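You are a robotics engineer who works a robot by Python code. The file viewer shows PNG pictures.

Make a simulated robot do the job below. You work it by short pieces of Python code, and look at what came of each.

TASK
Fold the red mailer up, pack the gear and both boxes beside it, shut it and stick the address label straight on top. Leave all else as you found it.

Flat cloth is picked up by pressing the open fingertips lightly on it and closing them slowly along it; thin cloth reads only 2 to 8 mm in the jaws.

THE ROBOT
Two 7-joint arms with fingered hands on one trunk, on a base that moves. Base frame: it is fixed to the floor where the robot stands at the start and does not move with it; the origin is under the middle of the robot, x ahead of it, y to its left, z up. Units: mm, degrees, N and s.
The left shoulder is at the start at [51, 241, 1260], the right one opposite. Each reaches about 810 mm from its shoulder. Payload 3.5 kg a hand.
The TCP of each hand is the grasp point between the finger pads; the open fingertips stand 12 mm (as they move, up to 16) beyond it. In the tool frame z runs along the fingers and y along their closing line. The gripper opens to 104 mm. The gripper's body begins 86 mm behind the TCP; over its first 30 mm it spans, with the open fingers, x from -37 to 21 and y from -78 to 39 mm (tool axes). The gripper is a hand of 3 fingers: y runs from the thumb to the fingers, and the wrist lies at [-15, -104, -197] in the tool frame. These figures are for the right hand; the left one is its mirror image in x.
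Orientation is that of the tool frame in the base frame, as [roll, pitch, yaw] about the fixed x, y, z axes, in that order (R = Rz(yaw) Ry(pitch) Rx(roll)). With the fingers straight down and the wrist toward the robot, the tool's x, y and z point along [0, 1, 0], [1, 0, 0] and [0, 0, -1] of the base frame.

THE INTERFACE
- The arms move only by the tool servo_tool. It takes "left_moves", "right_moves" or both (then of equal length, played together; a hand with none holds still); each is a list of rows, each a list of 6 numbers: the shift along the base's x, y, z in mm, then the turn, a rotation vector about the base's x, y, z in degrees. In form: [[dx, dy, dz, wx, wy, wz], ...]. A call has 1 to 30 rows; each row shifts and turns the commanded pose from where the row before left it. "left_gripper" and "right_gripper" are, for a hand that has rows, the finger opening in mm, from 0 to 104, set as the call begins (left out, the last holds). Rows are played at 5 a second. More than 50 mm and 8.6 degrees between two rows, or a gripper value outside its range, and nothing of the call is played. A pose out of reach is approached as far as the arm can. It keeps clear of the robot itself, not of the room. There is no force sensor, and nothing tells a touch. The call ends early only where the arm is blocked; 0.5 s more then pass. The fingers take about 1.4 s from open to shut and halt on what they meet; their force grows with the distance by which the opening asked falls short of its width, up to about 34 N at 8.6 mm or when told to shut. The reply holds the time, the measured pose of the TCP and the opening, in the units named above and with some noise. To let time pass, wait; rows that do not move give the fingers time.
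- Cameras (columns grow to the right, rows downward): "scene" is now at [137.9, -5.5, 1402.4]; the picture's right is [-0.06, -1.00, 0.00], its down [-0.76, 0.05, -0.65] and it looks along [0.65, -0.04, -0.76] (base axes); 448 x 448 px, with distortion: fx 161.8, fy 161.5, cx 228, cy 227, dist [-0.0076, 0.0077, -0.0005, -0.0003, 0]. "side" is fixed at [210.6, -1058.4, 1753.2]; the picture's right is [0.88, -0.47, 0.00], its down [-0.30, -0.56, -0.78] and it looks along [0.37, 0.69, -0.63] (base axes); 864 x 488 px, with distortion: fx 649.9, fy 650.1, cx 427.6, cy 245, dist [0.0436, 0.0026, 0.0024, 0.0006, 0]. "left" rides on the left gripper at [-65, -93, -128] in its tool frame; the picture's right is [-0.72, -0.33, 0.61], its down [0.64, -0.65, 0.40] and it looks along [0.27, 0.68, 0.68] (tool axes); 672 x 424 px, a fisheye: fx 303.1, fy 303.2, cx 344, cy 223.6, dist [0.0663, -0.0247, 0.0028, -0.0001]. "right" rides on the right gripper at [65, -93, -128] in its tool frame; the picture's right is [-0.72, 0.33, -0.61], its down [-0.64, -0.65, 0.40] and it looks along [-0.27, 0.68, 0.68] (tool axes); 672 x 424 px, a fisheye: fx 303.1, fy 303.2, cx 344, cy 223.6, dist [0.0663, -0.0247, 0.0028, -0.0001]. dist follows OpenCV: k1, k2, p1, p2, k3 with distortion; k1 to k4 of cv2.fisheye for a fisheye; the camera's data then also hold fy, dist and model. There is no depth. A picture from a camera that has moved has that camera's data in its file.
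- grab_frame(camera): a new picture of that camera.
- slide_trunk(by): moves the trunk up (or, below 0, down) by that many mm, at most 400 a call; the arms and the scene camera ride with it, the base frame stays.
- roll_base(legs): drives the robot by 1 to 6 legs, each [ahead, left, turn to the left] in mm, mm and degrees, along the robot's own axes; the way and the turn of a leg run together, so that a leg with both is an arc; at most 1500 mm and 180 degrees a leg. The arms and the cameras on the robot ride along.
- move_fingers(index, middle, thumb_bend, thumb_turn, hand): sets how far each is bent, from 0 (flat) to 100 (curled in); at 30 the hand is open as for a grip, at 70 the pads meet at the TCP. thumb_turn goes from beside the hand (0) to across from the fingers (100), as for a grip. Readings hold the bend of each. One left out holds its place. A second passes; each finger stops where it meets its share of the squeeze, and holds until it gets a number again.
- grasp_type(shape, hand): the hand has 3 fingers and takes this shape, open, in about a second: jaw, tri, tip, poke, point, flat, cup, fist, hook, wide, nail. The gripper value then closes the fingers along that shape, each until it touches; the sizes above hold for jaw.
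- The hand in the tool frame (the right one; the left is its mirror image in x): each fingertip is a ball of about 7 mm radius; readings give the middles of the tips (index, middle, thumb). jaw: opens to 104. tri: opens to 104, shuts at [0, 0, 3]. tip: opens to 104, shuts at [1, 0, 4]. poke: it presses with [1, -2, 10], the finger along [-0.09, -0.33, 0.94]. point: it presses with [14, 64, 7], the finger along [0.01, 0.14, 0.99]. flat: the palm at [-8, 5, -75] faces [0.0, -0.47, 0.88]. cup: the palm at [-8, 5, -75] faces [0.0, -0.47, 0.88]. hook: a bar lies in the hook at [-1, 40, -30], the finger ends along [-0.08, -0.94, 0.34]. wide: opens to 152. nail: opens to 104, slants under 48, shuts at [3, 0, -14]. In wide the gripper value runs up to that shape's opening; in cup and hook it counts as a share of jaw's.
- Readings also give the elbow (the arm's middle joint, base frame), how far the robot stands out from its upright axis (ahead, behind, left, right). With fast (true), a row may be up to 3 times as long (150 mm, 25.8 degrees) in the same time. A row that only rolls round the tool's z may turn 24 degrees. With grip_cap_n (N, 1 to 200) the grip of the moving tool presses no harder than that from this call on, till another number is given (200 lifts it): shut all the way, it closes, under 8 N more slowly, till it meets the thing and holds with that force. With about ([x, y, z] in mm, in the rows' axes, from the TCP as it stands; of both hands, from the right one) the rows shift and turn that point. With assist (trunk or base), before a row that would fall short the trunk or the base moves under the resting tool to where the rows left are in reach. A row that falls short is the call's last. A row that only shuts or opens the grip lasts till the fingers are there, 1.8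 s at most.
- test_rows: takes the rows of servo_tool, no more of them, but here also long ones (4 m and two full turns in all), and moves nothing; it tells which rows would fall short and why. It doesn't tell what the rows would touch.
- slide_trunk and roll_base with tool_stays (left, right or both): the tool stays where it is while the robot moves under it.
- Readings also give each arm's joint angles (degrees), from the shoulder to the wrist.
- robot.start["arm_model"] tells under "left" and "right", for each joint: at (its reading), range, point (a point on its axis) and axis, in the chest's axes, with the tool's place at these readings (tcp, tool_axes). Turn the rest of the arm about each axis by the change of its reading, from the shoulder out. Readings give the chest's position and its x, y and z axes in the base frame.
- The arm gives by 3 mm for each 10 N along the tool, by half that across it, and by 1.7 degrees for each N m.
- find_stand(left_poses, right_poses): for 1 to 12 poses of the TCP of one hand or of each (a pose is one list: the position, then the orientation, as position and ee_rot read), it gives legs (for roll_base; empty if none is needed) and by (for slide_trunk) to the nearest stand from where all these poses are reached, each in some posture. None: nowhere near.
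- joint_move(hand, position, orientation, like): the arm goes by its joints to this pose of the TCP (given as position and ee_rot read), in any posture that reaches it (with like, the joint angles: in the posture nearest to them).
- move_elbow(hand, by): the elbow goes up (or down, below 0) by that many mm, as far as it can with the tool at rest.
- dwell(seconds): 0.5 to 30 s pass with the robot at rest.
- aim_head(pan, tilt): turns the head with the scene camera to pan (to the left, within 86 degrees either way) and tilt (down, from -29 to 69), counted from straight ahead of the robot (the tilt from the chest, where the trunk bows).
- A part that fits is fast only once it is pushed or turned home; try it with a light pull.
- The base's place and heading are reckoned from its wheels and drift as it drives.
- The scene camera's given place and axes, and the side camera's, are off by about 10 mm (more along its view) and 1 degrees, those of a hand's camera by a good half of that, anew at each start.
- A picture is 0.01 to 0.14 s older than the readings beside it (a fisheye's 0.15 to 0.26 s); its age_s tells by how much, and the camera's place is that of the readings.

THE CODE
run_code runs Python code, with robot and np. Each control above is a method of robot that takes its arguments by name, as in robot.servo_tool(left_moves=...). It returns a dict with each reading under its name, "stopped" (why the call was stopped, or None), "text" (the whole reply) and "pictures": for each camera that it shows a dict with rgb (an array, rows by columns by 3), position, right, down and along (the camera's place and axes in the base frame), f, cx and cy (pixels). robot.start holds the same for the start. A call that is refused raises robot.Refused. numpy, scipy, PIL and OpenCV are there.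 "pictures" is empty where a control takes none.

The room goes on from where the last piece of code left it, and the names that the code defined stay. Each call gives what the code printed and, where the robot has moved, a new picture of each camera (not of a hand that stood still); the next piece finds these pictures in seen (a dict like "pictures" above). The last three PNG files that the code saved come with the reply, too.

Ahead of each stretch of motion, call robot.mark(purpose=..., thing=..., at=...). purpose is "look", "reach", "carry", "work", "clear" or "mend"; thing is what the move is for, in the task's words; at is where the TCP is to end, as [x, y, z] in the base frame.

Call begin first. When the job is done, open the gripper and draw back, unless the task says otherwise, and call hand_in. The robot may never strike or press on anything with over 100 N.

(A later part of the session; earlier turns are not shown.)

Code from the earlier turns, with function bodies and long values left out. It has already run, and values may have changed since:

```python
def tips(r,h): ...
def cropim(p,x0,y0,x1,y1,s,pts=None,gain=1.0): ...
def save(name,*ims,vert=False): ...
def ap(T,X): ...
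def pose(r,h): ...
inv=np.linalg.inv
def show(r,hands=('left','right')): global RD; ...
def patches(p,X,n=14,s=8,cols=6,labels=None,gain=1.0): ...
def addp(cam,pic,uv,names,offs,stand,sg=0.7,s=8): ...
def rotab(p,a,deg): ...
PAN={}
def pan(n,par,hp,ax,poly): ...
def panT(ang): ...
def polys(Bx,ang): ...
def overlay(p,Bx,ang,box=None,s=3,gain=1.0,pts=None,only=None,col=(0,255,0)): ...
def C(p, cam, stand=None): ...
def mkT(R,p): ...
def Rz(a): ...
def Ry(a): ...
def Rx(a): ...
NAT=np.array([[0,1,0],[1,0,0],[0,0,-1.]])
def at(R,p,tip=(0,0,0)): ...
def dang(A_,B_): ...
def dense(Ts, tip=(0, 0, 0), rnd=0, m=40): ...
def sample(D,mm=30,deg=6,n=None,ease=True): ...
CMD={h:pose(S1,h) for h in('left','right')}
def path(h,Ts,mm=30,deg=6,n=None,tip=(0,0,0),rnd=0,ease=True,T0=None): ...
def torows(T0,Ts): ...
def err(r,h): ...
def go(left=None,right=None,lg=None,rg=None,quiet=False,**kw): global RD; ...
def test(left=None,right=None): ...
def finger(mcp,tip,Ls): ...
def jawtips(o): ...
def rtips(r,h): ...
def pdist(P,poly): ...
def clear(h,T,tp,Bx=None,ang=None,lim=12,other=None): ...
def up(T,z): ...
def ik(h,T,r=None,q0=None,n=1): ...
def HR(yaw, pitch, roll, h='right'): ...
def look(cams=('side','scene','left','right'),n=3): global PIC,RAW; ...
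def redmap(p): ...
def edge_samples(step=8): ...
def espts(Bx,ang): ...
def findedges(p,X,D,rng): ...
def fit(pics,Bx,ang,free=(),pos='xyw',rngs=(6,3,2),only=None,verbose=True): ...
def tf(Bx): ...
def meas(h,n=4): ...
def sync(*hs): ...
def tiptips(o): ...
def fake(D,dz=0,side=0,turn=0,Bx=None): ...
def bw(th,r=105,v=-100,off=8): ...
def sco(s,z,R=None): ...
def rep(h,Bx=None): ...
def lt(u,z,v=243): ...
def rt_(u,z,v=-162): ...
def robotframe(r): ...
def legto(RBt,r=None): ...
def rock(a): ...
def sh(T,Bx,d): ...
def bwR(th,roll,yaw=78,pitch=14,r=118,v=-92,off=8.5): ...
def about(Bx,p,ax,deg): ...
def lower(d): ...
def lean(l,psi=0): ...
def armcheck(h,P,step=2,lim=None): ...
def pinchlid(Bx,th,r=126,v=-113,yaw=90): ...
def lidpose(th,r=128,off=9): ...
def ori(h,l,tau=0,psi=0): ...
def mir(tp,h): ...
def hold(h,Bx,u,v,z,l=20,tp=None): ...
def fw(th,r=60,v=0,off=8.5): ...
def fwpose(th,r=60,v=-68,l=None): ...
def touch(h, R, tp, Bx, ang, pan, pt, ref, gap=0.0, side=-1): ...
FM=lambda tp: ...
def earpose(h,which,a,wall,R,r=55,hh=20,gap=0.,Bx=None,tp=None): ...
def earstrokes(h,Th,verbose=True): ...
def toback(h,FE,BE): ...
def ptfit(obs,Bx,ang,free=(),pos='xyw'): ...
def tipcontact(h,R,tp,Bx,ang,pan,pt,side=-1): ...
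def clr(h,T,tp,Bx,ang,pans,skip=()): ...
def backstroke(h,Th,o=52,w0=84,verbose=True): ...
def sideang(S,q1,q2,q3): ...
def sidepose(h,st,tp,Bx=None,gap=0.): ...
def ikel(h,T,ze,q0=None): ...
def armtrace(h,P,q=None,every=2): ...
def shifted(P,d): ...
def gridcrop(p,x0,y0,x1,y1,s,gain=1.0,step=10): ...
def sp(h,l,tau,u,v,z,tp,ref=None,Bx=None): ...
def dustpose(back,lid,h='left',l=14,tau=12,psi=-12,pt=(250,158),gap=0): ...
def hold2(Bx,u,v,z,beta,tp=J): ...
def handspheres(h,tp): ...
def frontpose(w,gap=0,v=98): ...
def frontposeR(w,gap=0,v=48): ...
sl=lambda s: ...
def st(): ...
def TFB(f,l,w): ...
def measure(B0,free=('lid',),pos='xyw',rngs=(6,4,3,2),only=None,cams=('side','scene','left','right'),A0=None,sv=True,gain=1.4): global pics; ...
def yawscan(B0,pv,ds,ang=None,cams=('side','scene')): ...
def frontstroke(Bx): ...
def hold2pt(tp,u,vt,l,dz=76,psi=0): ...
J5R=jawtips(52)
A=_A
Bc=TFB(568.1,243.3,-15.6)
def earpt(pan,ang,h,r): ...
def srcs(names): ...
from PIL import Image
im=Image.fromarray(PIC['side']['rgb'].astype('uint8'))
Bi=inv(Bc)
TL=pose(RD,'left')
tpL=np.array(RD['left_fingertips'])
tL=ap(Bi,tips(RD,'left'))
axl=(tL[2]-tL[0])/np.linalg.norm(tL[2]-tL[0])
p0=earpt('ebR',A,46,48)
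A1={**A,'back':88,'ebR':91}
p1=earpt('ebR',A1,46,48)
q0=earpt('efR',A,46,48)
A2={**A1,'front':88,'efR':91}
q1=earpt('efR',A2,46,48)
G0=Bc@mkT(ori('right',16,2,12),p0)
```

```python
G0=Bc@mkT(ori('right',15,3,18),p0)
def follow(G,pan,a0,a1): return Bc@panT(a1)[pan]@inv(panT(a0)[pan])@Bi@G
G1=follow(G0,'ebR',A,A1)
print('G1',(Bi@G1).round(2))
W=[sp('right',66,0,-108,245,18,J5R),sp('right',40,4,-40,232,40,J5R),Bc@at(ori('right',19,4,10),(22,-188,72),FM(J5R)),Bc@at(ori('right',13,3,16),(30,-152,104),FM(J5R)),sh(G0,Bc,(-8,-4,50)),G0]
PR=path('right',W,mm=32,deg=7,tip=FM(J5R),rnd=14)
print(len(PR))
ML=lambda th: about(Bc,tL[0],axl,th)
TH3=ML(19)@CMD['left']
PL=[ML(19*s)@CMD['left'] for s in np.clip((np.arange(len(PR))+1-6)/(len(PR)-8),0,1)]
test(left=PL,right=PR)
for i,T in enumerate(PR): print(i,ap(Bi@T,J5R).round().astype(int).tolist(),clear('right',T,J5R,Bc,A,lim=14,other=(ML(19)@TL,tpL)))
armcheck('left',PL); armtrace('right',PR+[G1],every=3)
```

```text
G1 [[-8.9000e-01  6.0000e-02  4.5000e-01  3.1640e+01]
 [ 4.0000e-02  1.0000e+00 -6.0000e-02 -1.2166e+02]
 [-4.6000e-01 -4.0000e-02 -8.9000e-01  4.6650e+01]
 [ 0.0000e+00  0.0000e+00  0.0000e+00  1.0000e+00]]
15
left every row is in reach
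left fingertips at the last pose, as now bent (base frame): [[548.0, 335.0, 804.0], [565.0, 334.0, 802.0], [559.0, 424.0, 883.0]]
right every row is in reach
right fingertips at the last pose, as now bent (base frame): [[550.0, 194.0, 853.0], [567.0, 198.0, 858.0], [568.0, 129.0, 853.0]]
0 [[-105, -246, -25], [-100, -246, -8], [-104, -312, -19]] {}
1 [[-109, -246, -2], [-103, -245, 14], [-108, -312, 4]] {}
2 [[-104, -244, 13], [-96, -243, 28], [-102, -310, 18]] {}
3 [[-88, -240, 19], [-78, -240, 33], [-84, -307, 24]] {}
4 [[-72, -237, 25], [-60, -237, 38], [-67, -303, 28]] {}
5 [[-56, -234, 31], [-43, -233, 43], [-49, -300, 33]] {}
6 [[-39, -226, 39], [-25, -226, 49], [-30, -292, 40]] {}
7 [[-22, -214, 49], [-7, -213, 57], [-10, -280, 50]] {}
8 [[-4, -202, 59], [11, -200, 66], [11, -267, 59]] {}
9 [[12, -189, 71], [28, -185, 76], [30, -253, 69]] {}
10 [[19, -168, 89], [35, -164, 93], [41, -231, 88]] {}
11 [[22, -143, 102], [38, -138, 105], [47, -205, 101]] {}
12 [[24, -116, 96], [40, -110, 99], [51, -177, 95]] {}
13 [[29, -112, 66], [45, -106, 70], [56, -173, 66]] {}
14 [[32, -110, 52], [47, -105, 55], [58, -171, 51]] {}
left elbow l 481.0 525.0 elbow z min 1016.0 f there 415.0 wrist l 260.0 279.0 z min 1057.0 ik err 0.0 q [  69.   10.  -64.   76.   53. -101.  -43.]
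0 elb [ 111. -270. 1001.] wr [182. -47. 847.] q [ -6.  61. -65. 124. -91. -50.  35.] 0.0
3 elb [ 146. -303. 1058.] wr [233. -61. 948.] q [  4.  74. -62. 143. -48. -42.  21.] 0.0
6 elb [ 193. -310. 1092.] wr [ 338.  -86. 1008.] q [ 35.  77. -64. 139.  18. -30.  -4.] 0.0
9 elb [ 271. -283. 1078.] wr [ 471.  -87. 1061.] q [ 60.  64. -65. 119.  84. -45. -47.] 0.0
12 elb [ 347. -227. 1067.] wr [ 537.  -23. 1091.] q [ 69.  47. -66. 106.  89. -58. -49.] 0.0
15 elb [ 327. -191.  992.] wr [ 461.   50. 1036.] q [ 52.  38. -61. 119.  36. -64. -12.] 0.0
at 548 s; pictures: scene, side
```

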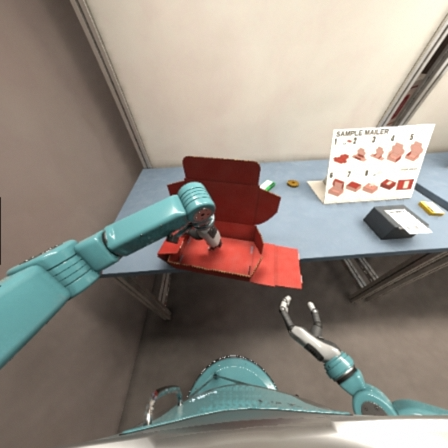

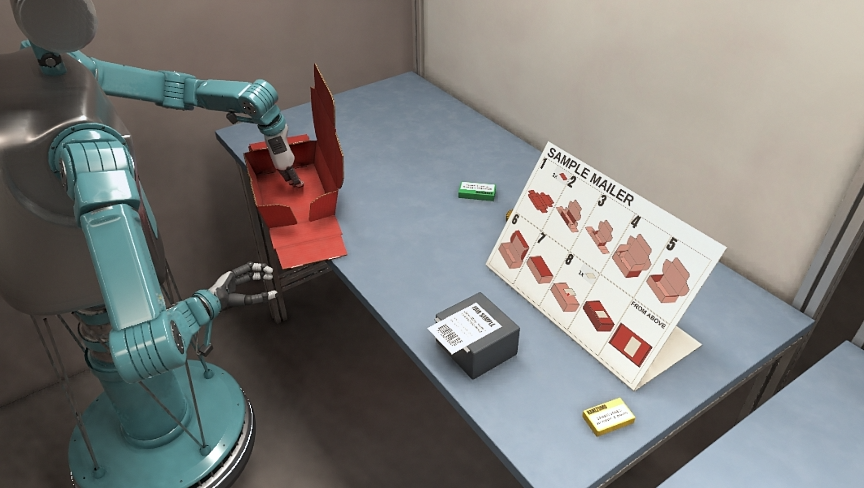

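```python
robot.mark(purpose='reach',thing='right back ear of the red mailer',at=G0[:3,3].round().tolist())
r=go(left=PL+[PL[-1]],right=PR+[PR[-1]])
print('L',ap(Bi,tips(RD,'left')).round(1).tolist(),'R',ap(Bi,tips(RD,'right')).round(1).tolist())
B_,a_=measure(Bc,free=('lid','back','ebR','efR'))
```

```text
t 552.7 stopped None base [48.6, 226.6, 5.5] chest [108.1, 235.3, 1173.1]
  left [557.5, 373.1, 852.0] [-139.1, -1.6, -3.9] open 93.4 jaw bend [31.0, 31.0, 38.0, 98.0] q [71.7, 10.0, -67.4, 75.8, 55.7, -100.4, -41.7] elb [377.7, 529.1, 1041.8]
  right [560.7, 159.9, 854.6] [177.0, 14.8, -170.9] open 52.0 jaw bend [50.0, 50.0, 50.0, 100.0] q [66.5, 45.0, -70.0, 100.6, 88.4, -52.7, -54.8] elb [368.3, -173.2, 1052.3]
  err left [ 1.1 -3.6  9.3] [ 0.9 -0.5 -0.5]
  err right [ 0.6 -3.4 -3.6] [-0.   0.2 -0.1]
L [[10.9, 24.6, 8.6], [27.4, 26.6, 7.8], [9.0, 113.2, 89.2]] R [[31.6, -113.3, 47.1], [48.0, -107.5, 52.0], [59.9, -175.0, 47.2]]
fit {'x': np.float64(2.1), 'y': np.float64(-0.2), 'w': np.float64(0.5), 'lid': np.float64(-0.5), 'back': np.float64(0.6), 'ebR': np.float64(2.4), 'efR': np.float64(-16.4)} sd [0.2 0.3 0.1 0.7 0.5 0.7 3.8] n [318, 305, 45, 122] med 0.78 {'back': np.float64(75.6), 'lid': np.float64(10.2), 'ebL': 86, 'ebR': np.float64(70.9), 'front': 76.8, 'efL': 86, 'efR': np.float64(51.6), 'outL': 59, 'topL': 22, 'inL': 78}
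(array([570. , 242.6, 803.2]), array([  0.  ,   0.  , -15.07]))
at 561 s; pictures: scene, right, left, side, a.png
```

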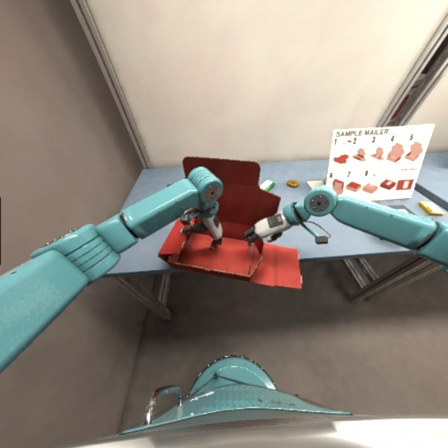

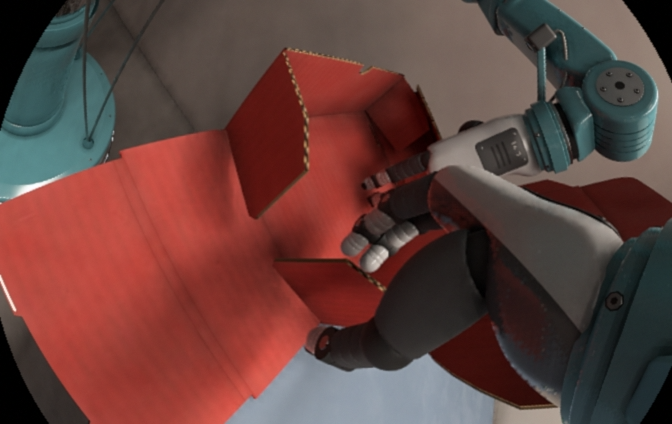

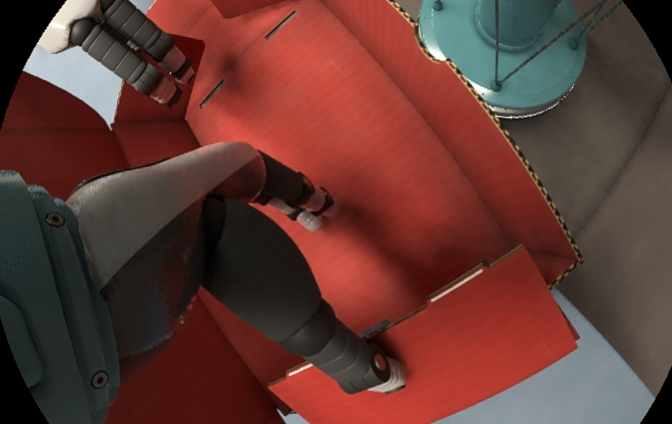

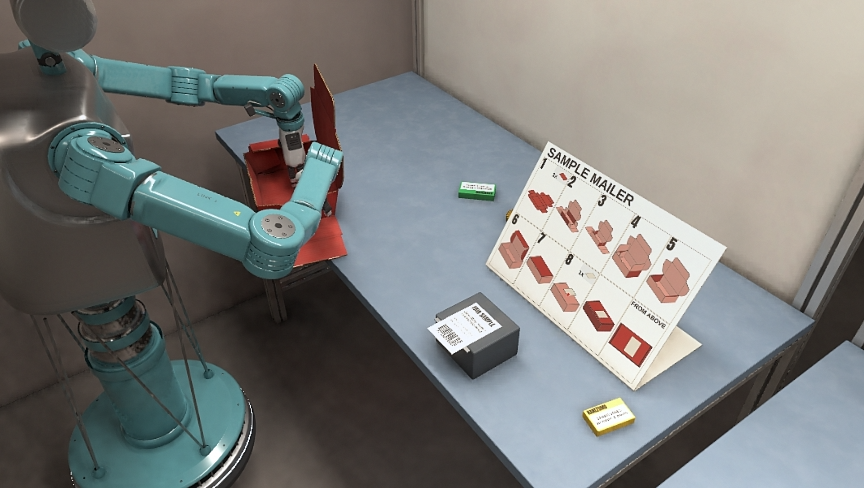

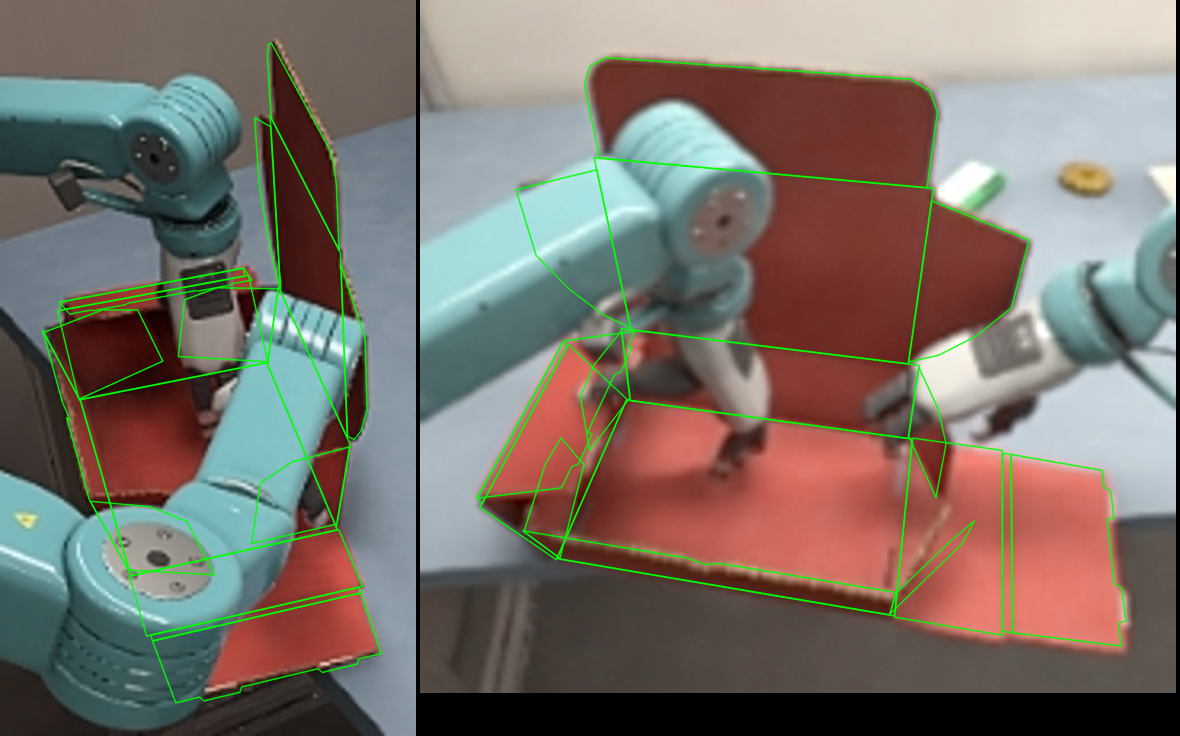

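```python
A.update(back=75.4,ebR=69.5)
robot.mark(purpose='work',thing='back wall of the red mailer',at=G1[:3,3].round().tolist())
G0c=sh(G0,Bc,(0,2,2))
r=go(right=[G0c]*3,rg=0,grip_cap_n=18,quiet=True); print(r['right_opening'],r['right_bend'])
PB=[follow(G0c,'ebR',A,{**A,'back':75.4+s*13.4,'ebR':69.5+s*22.5}) for s in np.linspace(0,1,8)[1:]]
r=go(left=[up(TH3,-1.5)],right=PB+[PB[-1]])
print('L',ap(Bi,tips(RD,'left')).round(1).tolist(),'R',ap(Bi,tips(RD,'right')).round(1).tolist())
A.update(back=88,ebR=91,lid=4)
B_,a_=measure(Bc,free=('lid','back'),only=('floor','front','back','lid','tuck','dustL','dustR','outR','topR','inR'))
```

```text
32.3 [59.0, 60.0, 57.0, 100.0]
t 566.3 stopped None base [48.6, 226.6, 5.5] chest [106.8, 237.2, 1172.6]
  left [557.6, 375.1, 852.7] [-139.3, -1.5, -3.8] open 93.7 jaw bend [31.0, 30.0, 38.0, 98.0] q [71.7, 10.1, -67.3, 75.7, 55.8, -100.4, -42.0] elb [375.8, 529.7, 1043.5]
  right [548.3, 184.3, 850.8] [-177.9, 27.6, 169.1] open 0.0 jaw bend [71.0, 70.0, 68.0, 100.0] q [61.5, 41.4, -73.4, 118.2, 36.6, -58.1, -4.6] elb [362.9, -161.1, 1027.6]
  err left [ 1.2 -1.6 11.5] [ 0.7 -0.4 -0.4]
  err right [ 0.1 -1.4 -0.6] [0.1 0.  0.5]
L [[10.4, 27.1, 10.1], [27.7, 27.7, 8.3], [8.2, 114.9, 89.7]] R [[28.9, -117.8, 42.7], [46.1, -117.5, 49.9], [33.7, -130.1, 46.1]]
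fit {'x': np.float64(0.5), 'y': np.float64(-0.6), 'w': np.float64(0.6), 'lid': np.float64(8.5), 'back': np.float64(-6.8)} sd [0.3 0.4 0.1 1.  0.7] n [233, 195, 7, 37] med 0.72 {'back': np.float64(81.2), 'lid': np.float64(12.5), 'ebL': 86, 'ebR': 91, 'front': 76.8, 'efL': 86, 'efR': 68, 'outL': 59, 'topL': 22, 'inL': 78}
(array([568.5, 242.6, 803.2]), array([  0.  ,   0.  , -15.04]))
at 574 s; pictures: scene, right, side, a.png
```

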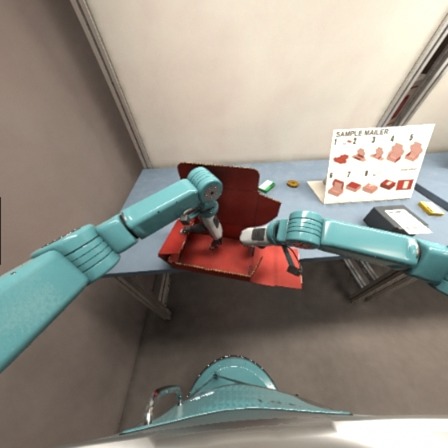

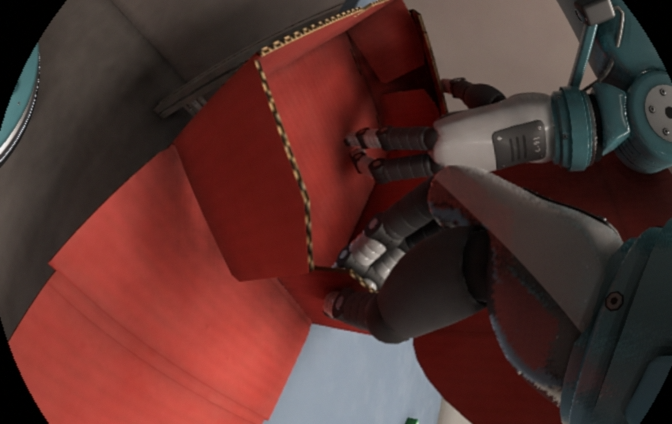

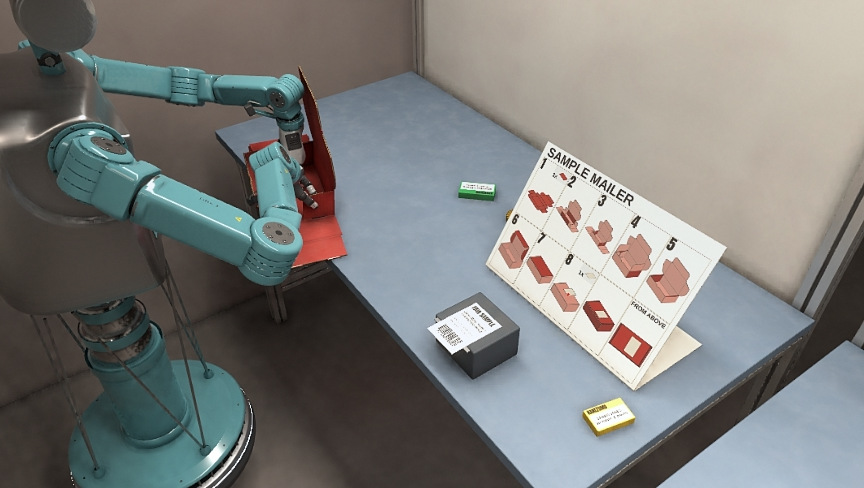

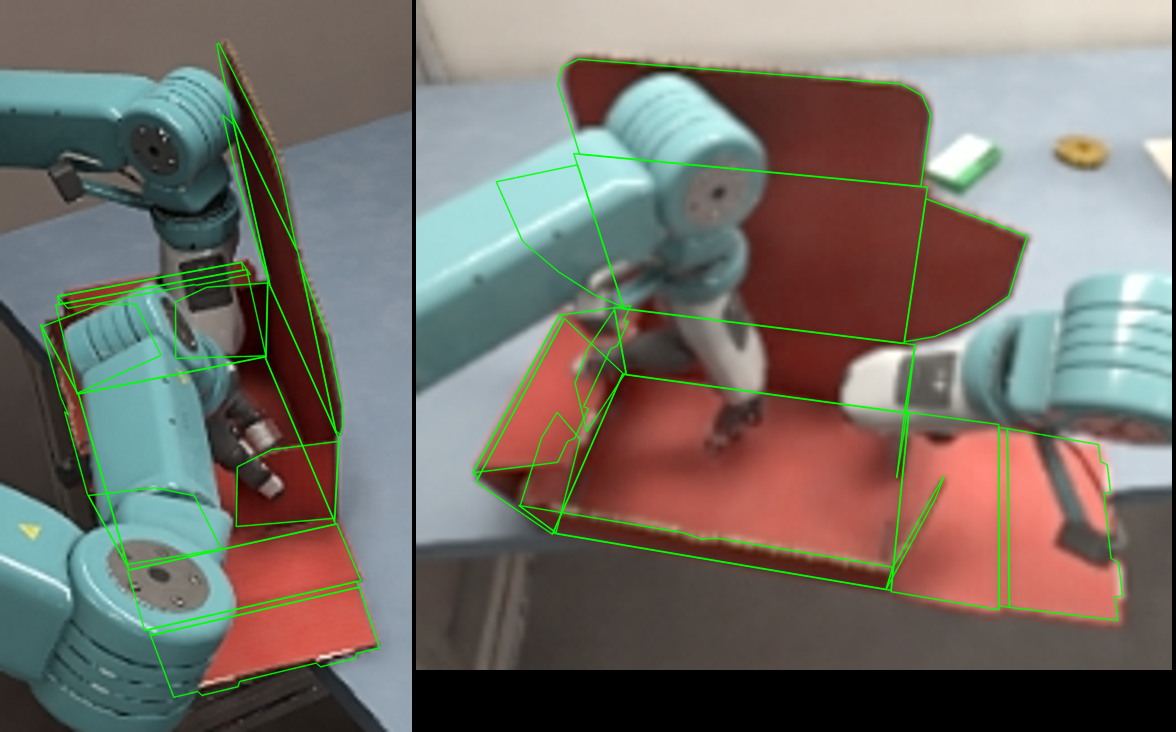

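```python
B1=B_.copy(); a1={**a_,'ebR':90}
save('a.png',overlay(PIC['right'],B1,a1,box=(150,120,460,380),s=4,gain=1.8,only=('floor','back','ebR','efR','front','outR')))
save('b.png',overlay(PIC['left'],B1,a1,box=(60,0,400,260),s=4,gain=1.6,only=('floor','back','ebR','efR','front','outR')))
save('c.png',cropim(PIC['side'],(265,55,350,235),7))
print(RD['text'])
```

```text
Traceback (most recent call last):
  File "code213", line 4, in <module>
    save('c.png',cropim(PIC['side'],(265,55,350,235),7))
                 ~~~~~~^^^^^^^^^^^^^^^^^^^^^^^^^^^^^^^^
TypeError: cropim() missing 3 required positional arguments: 'x1', 'y1', and 's'
at 574 s; pictures: a.png, b.png
```

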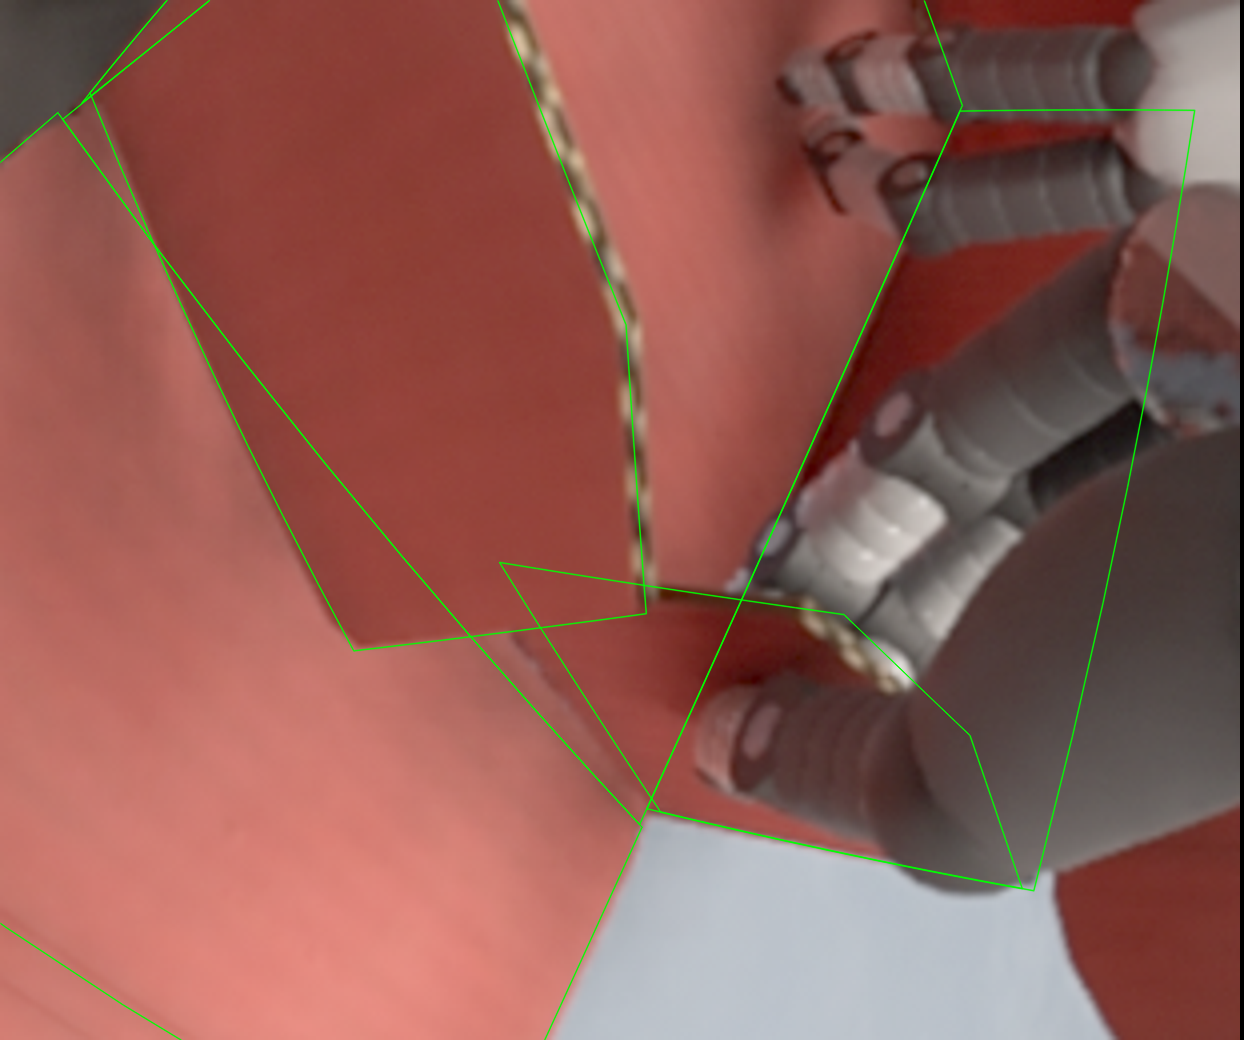

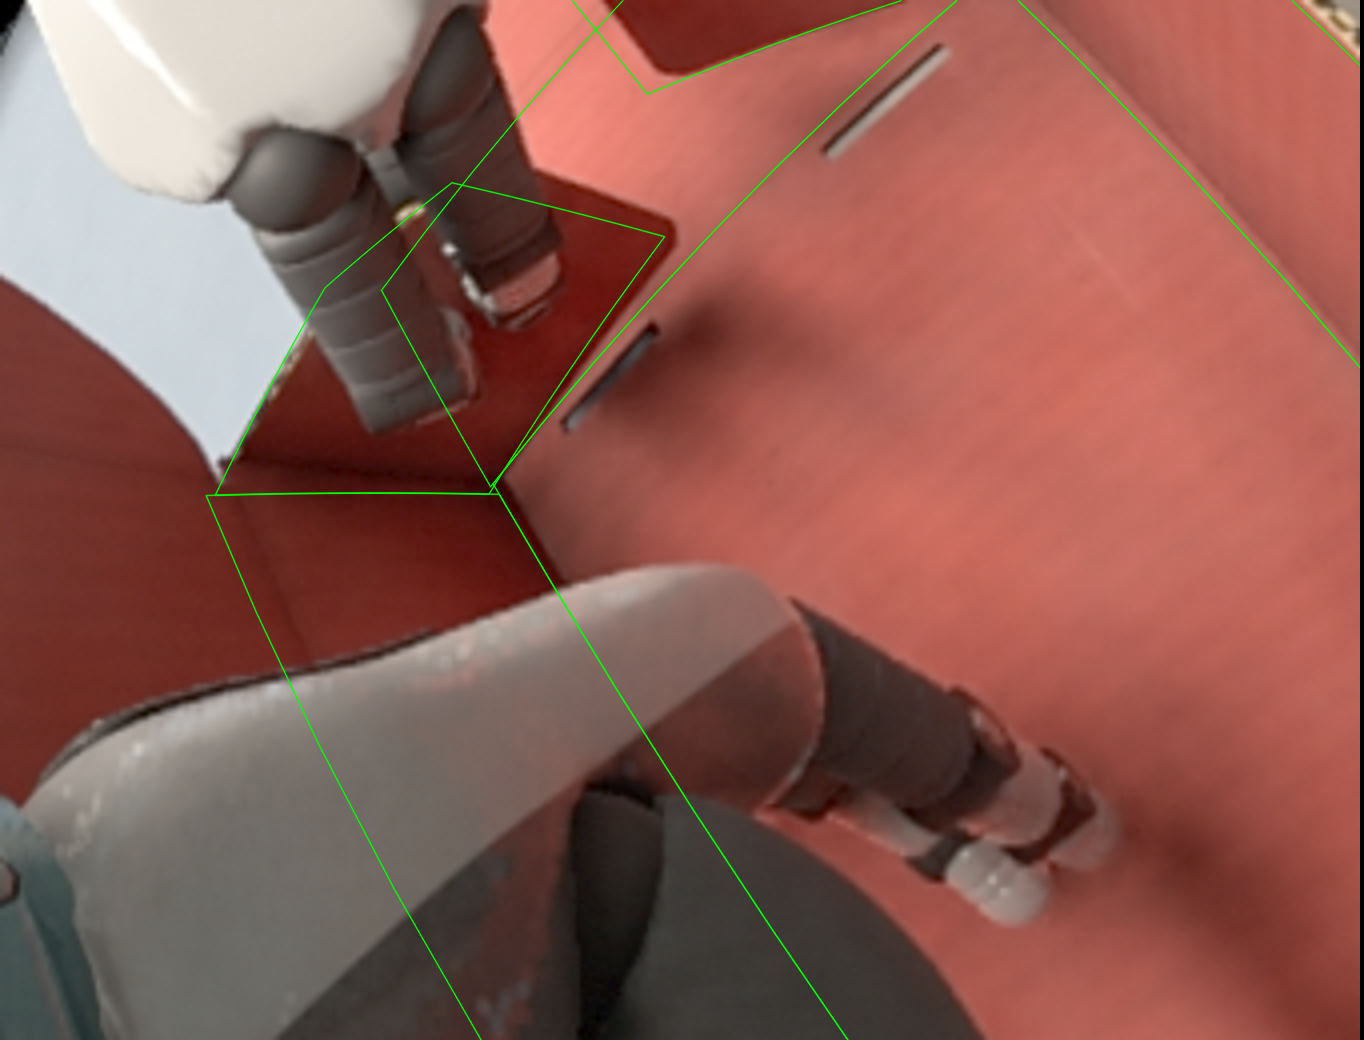

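```python
A.update(back=83.5,ebR=90,lid=10)
G2=CMD['right'].copy()
PB=[follow(G2,'ebR',A,{**A,'back':83.5+s*5.5,'ebR':90+s*1.5}) for s in (.35,.7,1,1)]
robot.mark(purpose='work',thing='back wall of the red mailer',at=PB[-1][:3,3].round().tolist())
r=go(right=PB)
print('L',ap(Bi,tips(RD,'left')).round(1).tolist(),'R',ap(Bi,tips(RD,'right')).round(1).tolist())
A.update(back=88,ebR=91,lid=5)
B_,a_=measure(Bc,free=('lid','back'),only=('floor','front','back','lid','tuck','dustL','dustR','outR','topR','inR'),sv=False)
save('a.png',overlay(PIC['right'],B_,A,box=(150,120,460,380),s=3,gain=1.8,only=('floor','back','ebR','efR','front','outR')),overlay(PIC['left'],B_,A,box=(60,0,320,260),s=3,gain=1.6,only=('floor','back','ebR','efR','front','outR')))
save('b.png',cropim(PIC['side'],255,55,355,235,7),overlay(PIC['side'],B_,A,box=(255,55,355,235),s=7))
```

```text
t 576.8 stopped None base [48.6, 226.5, 5.5] chest [107.0, 237.1, 1172.6]
  right [546.1, 187.1, 846.7] [-177.9, 33.1, 167.3] open 0.3 jaw bend [71.0, 71.0, 68.0, 100.0] q [58.2, 40.4, -74.1, 120.9, 25.0, -60.8, -0.4] elb [359.9, -155.9, 1013.8]
  err left [ 1.3 -1.7 11.3] [ 0.5 -0.4 -0.4]
  err right [ 2.  -0.6 -0.1] [-0.2  0.1  0.2]
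L [[10.5, 26.8, 10.0], [27.9, 27.5, 8.3], [7.1, 115.9, 90.0]] R [[25.5, -115.9, 37.7], [41.3, -116.8, 45.3], [30.6, -127.9, 42.5]]
fit {'x': np.float64(1.3), 'y': np.float64(-0.1), 'w': np.float64(0.1), 'lid': np.float64(7.5), 'back': np.float64(-3.7)} sd [0.2 0.4 0.1 0.9 0.6] n [208, 165, 17, 88] med 0.79 {'back': np.float64(84.3), 'lid': np.float64(12.5), 'ebL': 86, 'ebR': 91, 'front': 76.8, 'efL': 86, 'efR': 68, 'outL': 59, 'topL': 22, 'inL': 78}
(array([569.3, 242.9, 803.2]), array([  0.  ,   0.  , -15.47]))
at 585 s; pictures: scene, right, side, a.png, b.png
```

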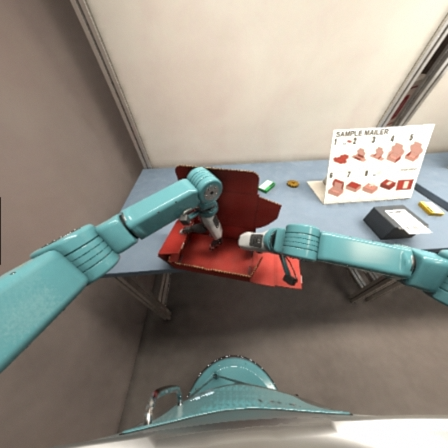

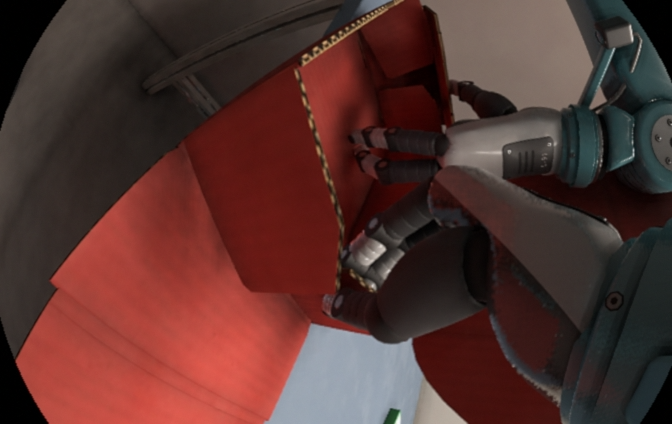

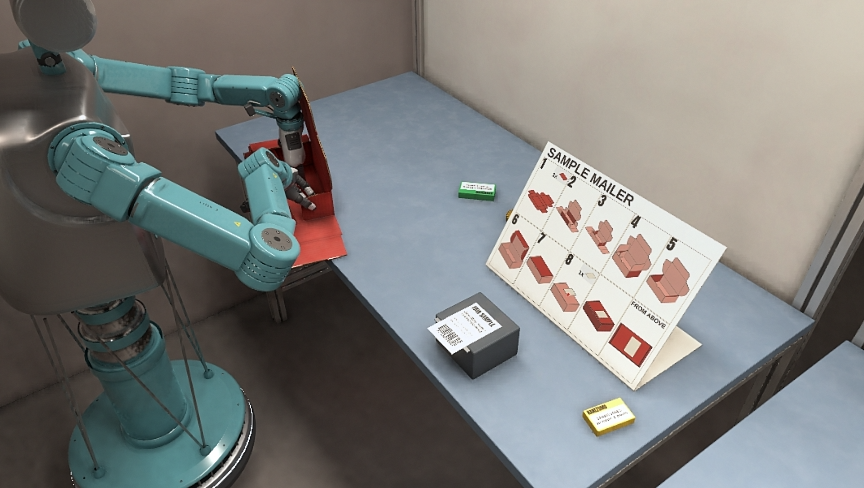

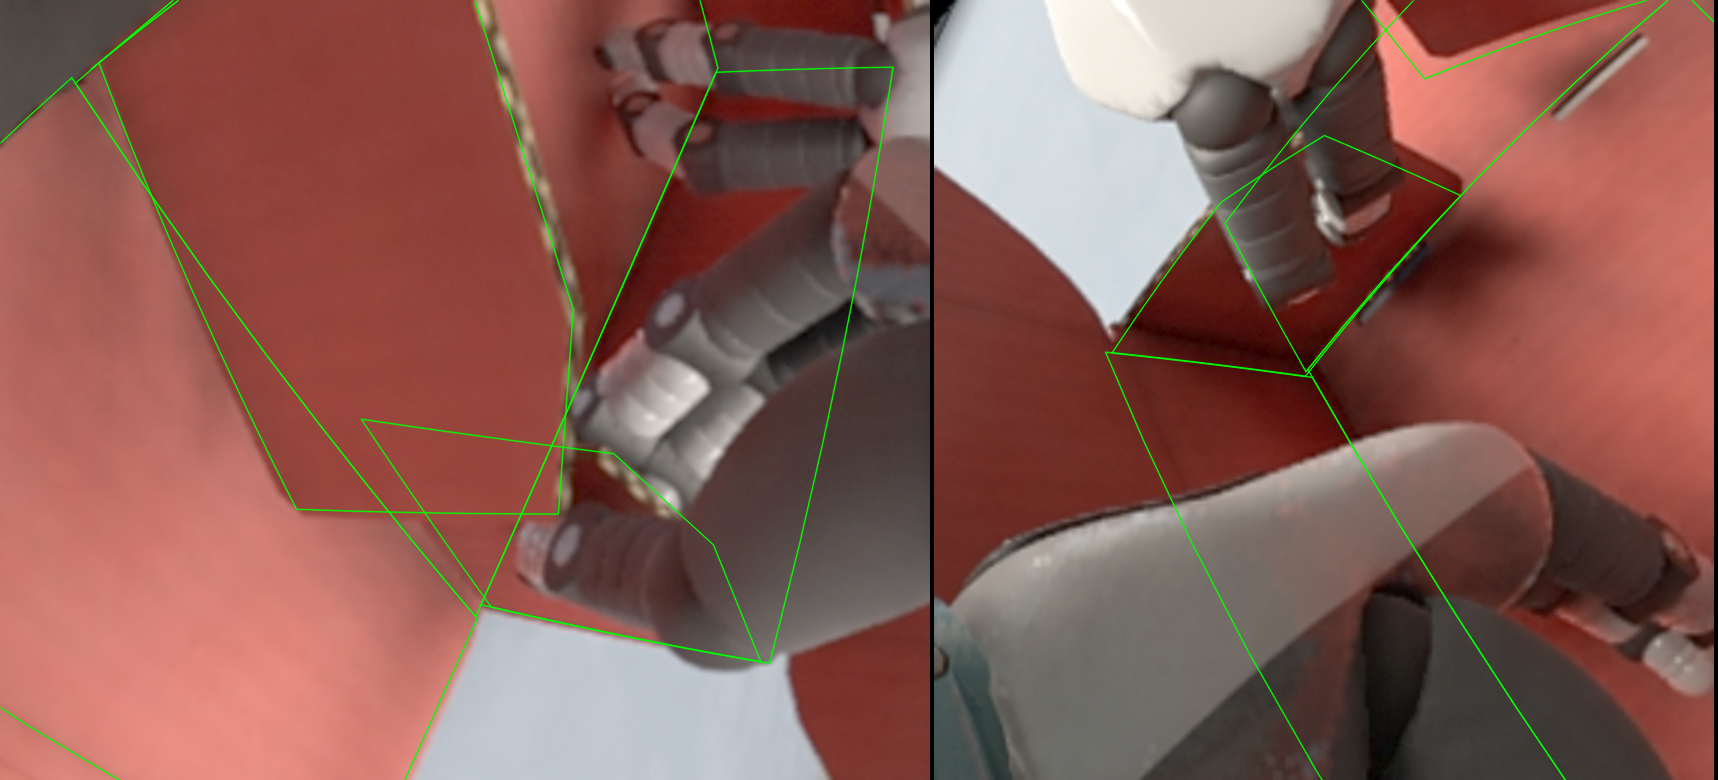

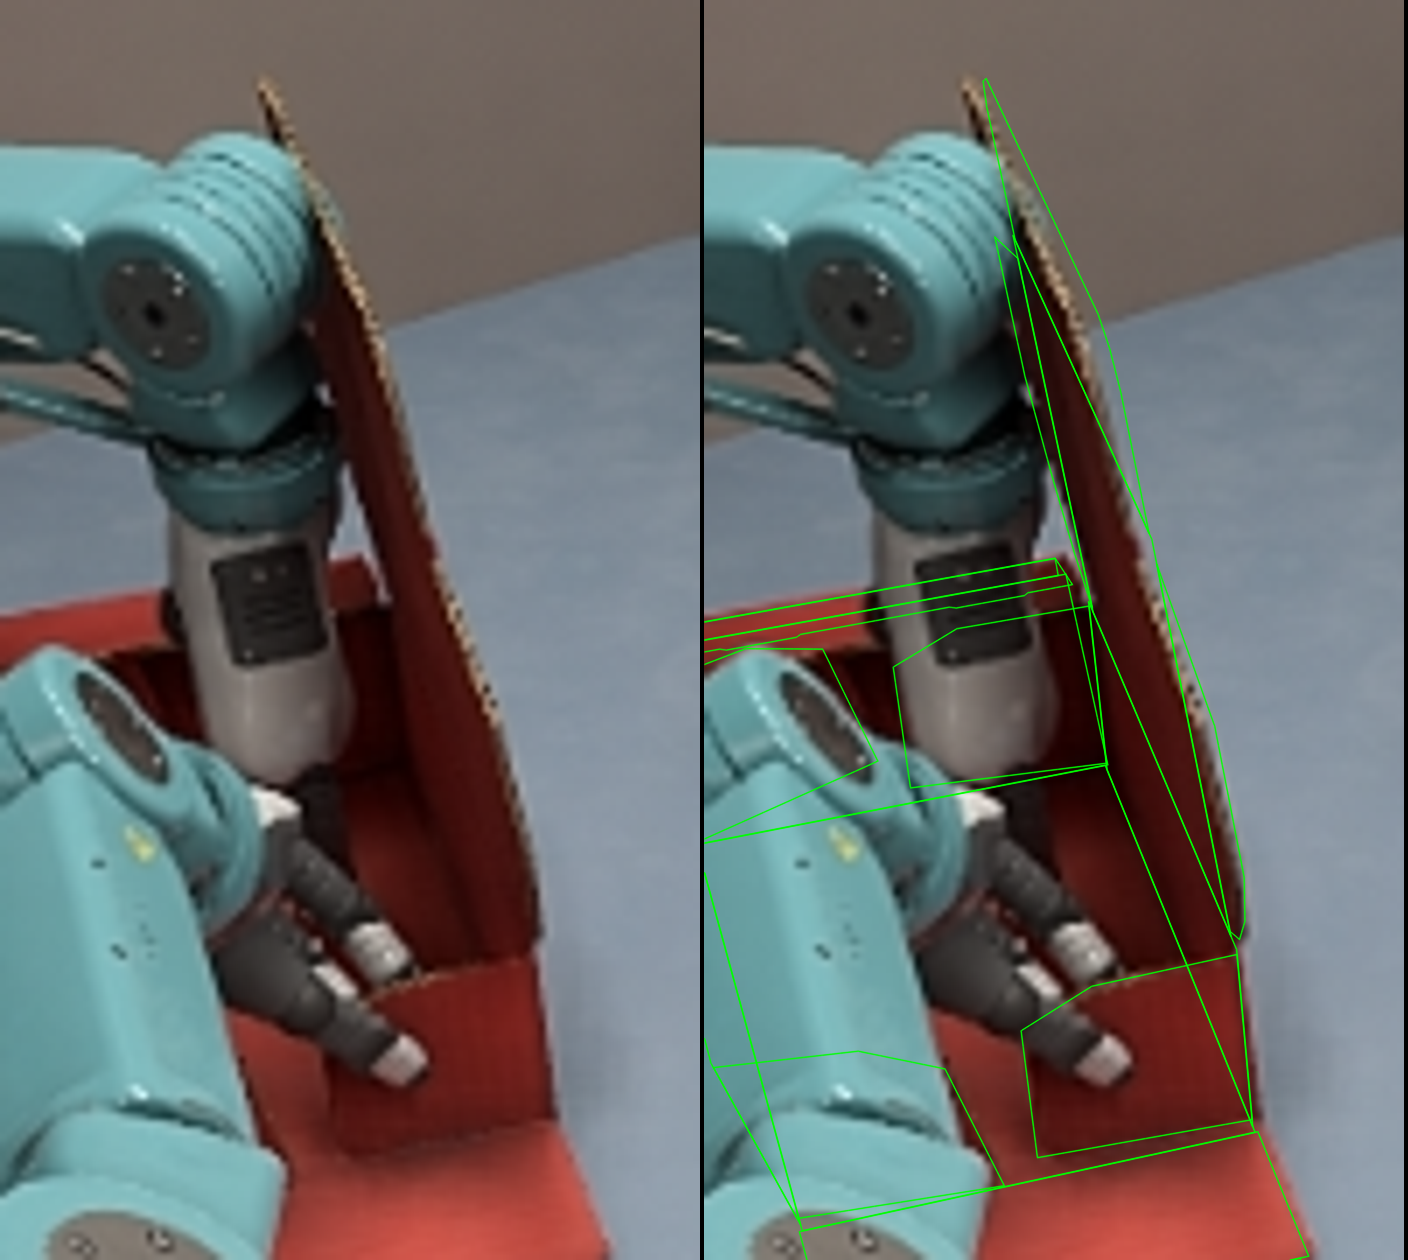

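```python
tL=ap(Bi,tips(RD,'left')); axl=(tL[2]-tL[0])/np.linalg.norm(tL[2]-tL[0])
T0=CMD['left'].copy()
PL=[up(ML(8*s)@T0,-1.0*s) for s in (.3,.7,1,1)]
test(left=PL)
robot.mark(purpose='work',thing='lid of the red mailer',at=PL[-1][:3,3].round().tolist())
r=go(left=PL)
print('L',ap(Bi,tips(RD,'left')).round(1).tolist(),'R',ap(Bi,tips(RD,'right')).round(1).tolist())
A.update(back=87,lid=3)
B_,a_=measure(Bc,free=('lid',),only=('floor','front','back','lid','tuck','dustL','dustR','outR','topR','inR'),sv=False)
save('b.png',cropim(PIC['side'],255,55,355,235,6),overlay(PIC['side'],B_,a_,box=(255,55,355,235),s=6))
```

```text
left every row is in reach
left fingertips at the last pose, as now bent (base frame): [[547.0, 336.0, 802.0], [564.0, 334.0, 799.0], [558.0, 424.0, 881.0]]
t 588.6 stopped None base [48.6, 226.6, 5.5] chest [107.0, 237.1, 1172.6]
  left [557.7, 374.5, 853.2] [-139.5, 4.2, 1.6] open 93.0 jaw bend [31.0, 30.0, 38.0, 98.0] q [74.9, 7.3, -68.9, 66.2, 61.9, -100.7, -40.7] elb [385.3, 515.7, 1057.0]
  err left [ 2.4 -2.5 13.1] [-0.  -0.5 -0.4]
  err right [ 2.3 -0.5  0.4] [-0.2  0.1  0.2]
L [[10.7, 25.7, 11.4], [29.1, 27.0, 9.3], [7.2, 113.8, 88.8]] R [[25.8, -115.8, 38.2], [41.6, -116.6, 45.8], [30.9, -127.7, 43.0]]
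fit {'x': np.float64(0.7), 'y': np.float64(-0.7), 'w': np.float64(0.1), 'lid': np.float64(-2.1)} sd [0.2 0.4 0.1 0.2] n [143, 167, 12, 89] med 0.61 {'back': 87, 'lid': np.float64(0.9), 'ebL': 86, 'ebR': 91, 'front': 76.8, 'efL': 86, 'efR': 68, 'outL': 59, 'topL': 22, 'inL': 78}
(array([568.6, 242.5, 803.2]), array([  0. ,   0. , -15.5]))
at 597 s; pictures: scene, left, side, b.png
```

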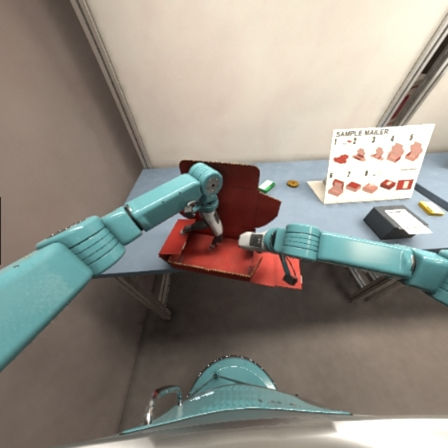

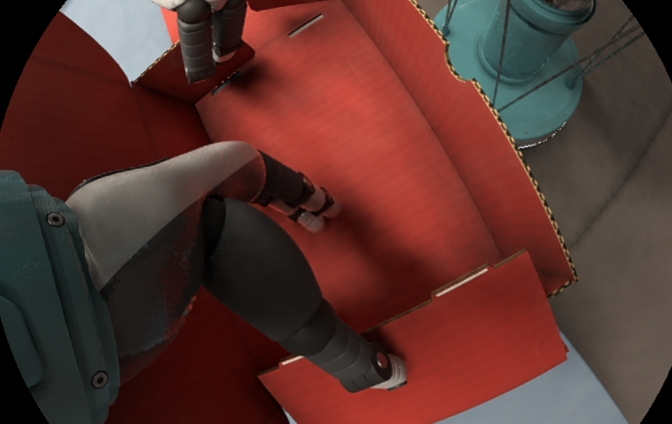

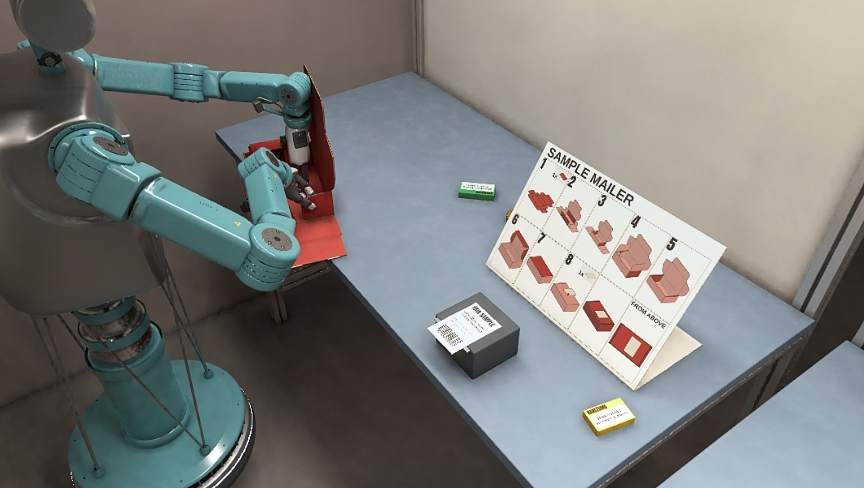

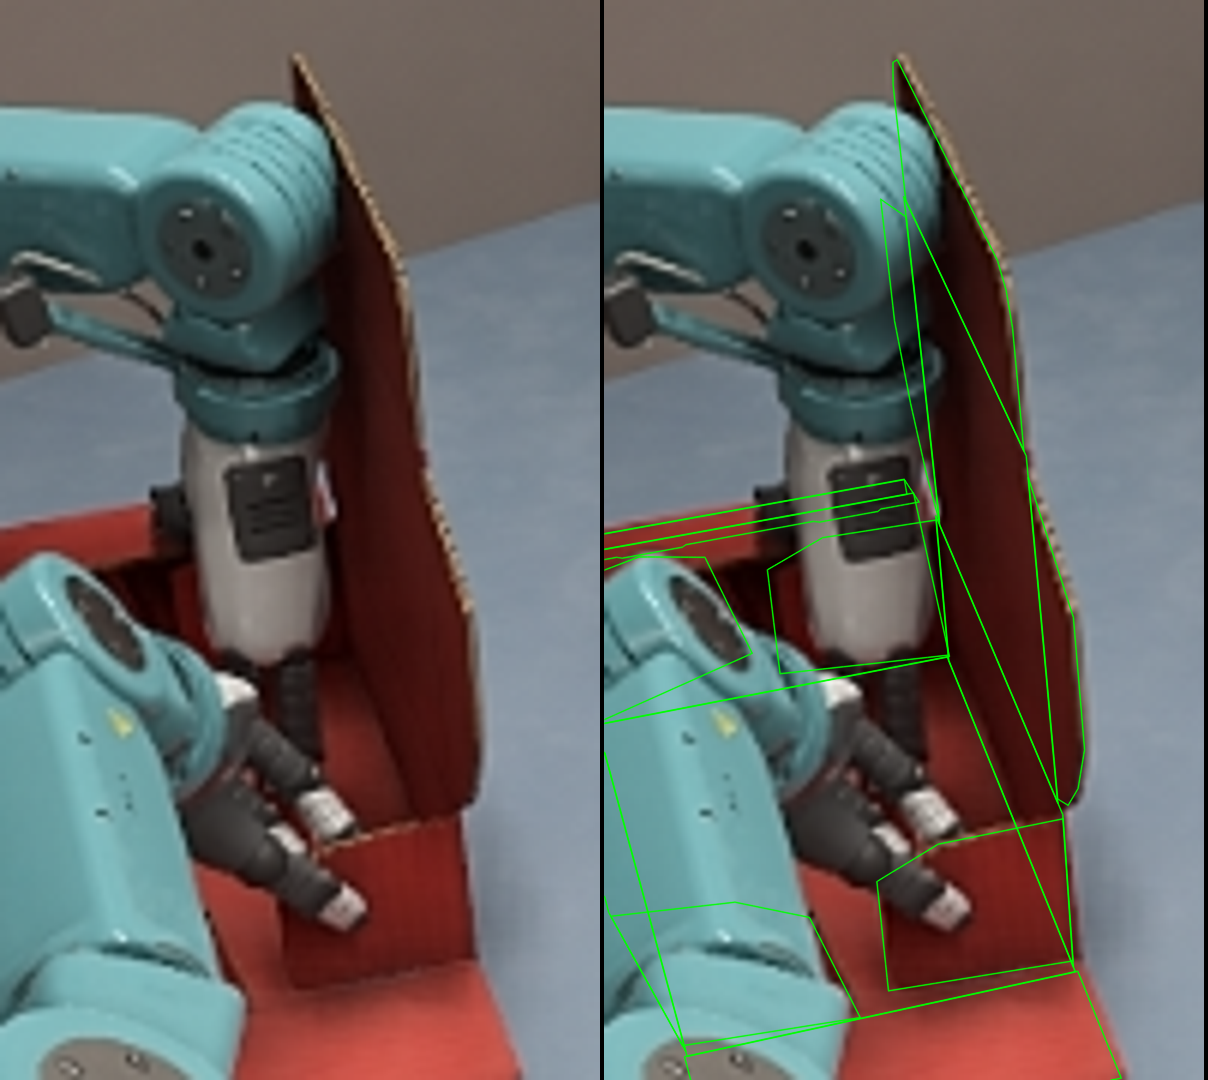

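```python
A.update(back=86,lid=2,ebR=85)
q0=earpt('efR',A,46,48)
F0=Bc@mkT(ori('right',22,3,-17),q0)
n=panT(A)['efR'][:3,2]; print(np.degrees(np.arccos(abs((Bi@F0)[:3,1]@n))))
J56=jawtips(56)
T0=CMD['right'].copy()
PR=[T0,T0,sh(T0,Bc,(0,-2,1))]+path('right',[Bc@mkT(ori('right',28,3,-5),(2,-138,50)),F0],mm=20,deg=6,rnd=8,T0=sh(T0,Bc,(0,-2,1)))
for i,T in enumerate(PR): print(i,ap(Bi@T,J56).round().astype(int).tolist(),clear('right',T,J56,Bc,A,lim=12,other=(pose(RD,'left'),tpL)))
A2={**A,'front':89,'efR':92}; F1=follow(F0,'efR',A,A2)
test(right=PR+[follow(F0,'efR',A,{**A,'front':83,'efR':80}),F1])
```

```text
5.974994139473672
0 [[27, -84, 36], [42, -84, 45], [25, -154, 42]] {}
1 [[27, -84, 36], [42, -84, 45], [25, -154, 42]] {}
2 [[27, -86, 37], [42, -86, 46], [25, -156, 43]] {}
3 [[17, -92, 40], [32, -93, 49], [16, -162, 44]] {}
4 [[1, -102, 45], [16, -103, 53], [1, -172, 46]] {}
5 [[-15, -104, 48], [0, -106, 54], [-21, -174, 48]] {}
6 [[-32, -105, 49], [-16, -108, 55], [-43, -175, 49]] {}
7 [[-40, -106, 50], [-24, -110, 56], [-54, -175, 50]] {}
right every row is in reach
right fingertips at the last pose, as now bent (base frame): [[482.0, 196.0, 844.0], [499.0, 196.0, 846.0], [487.0, 184.0, 846.0]]
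at 599 s; pictures: scene, side
```

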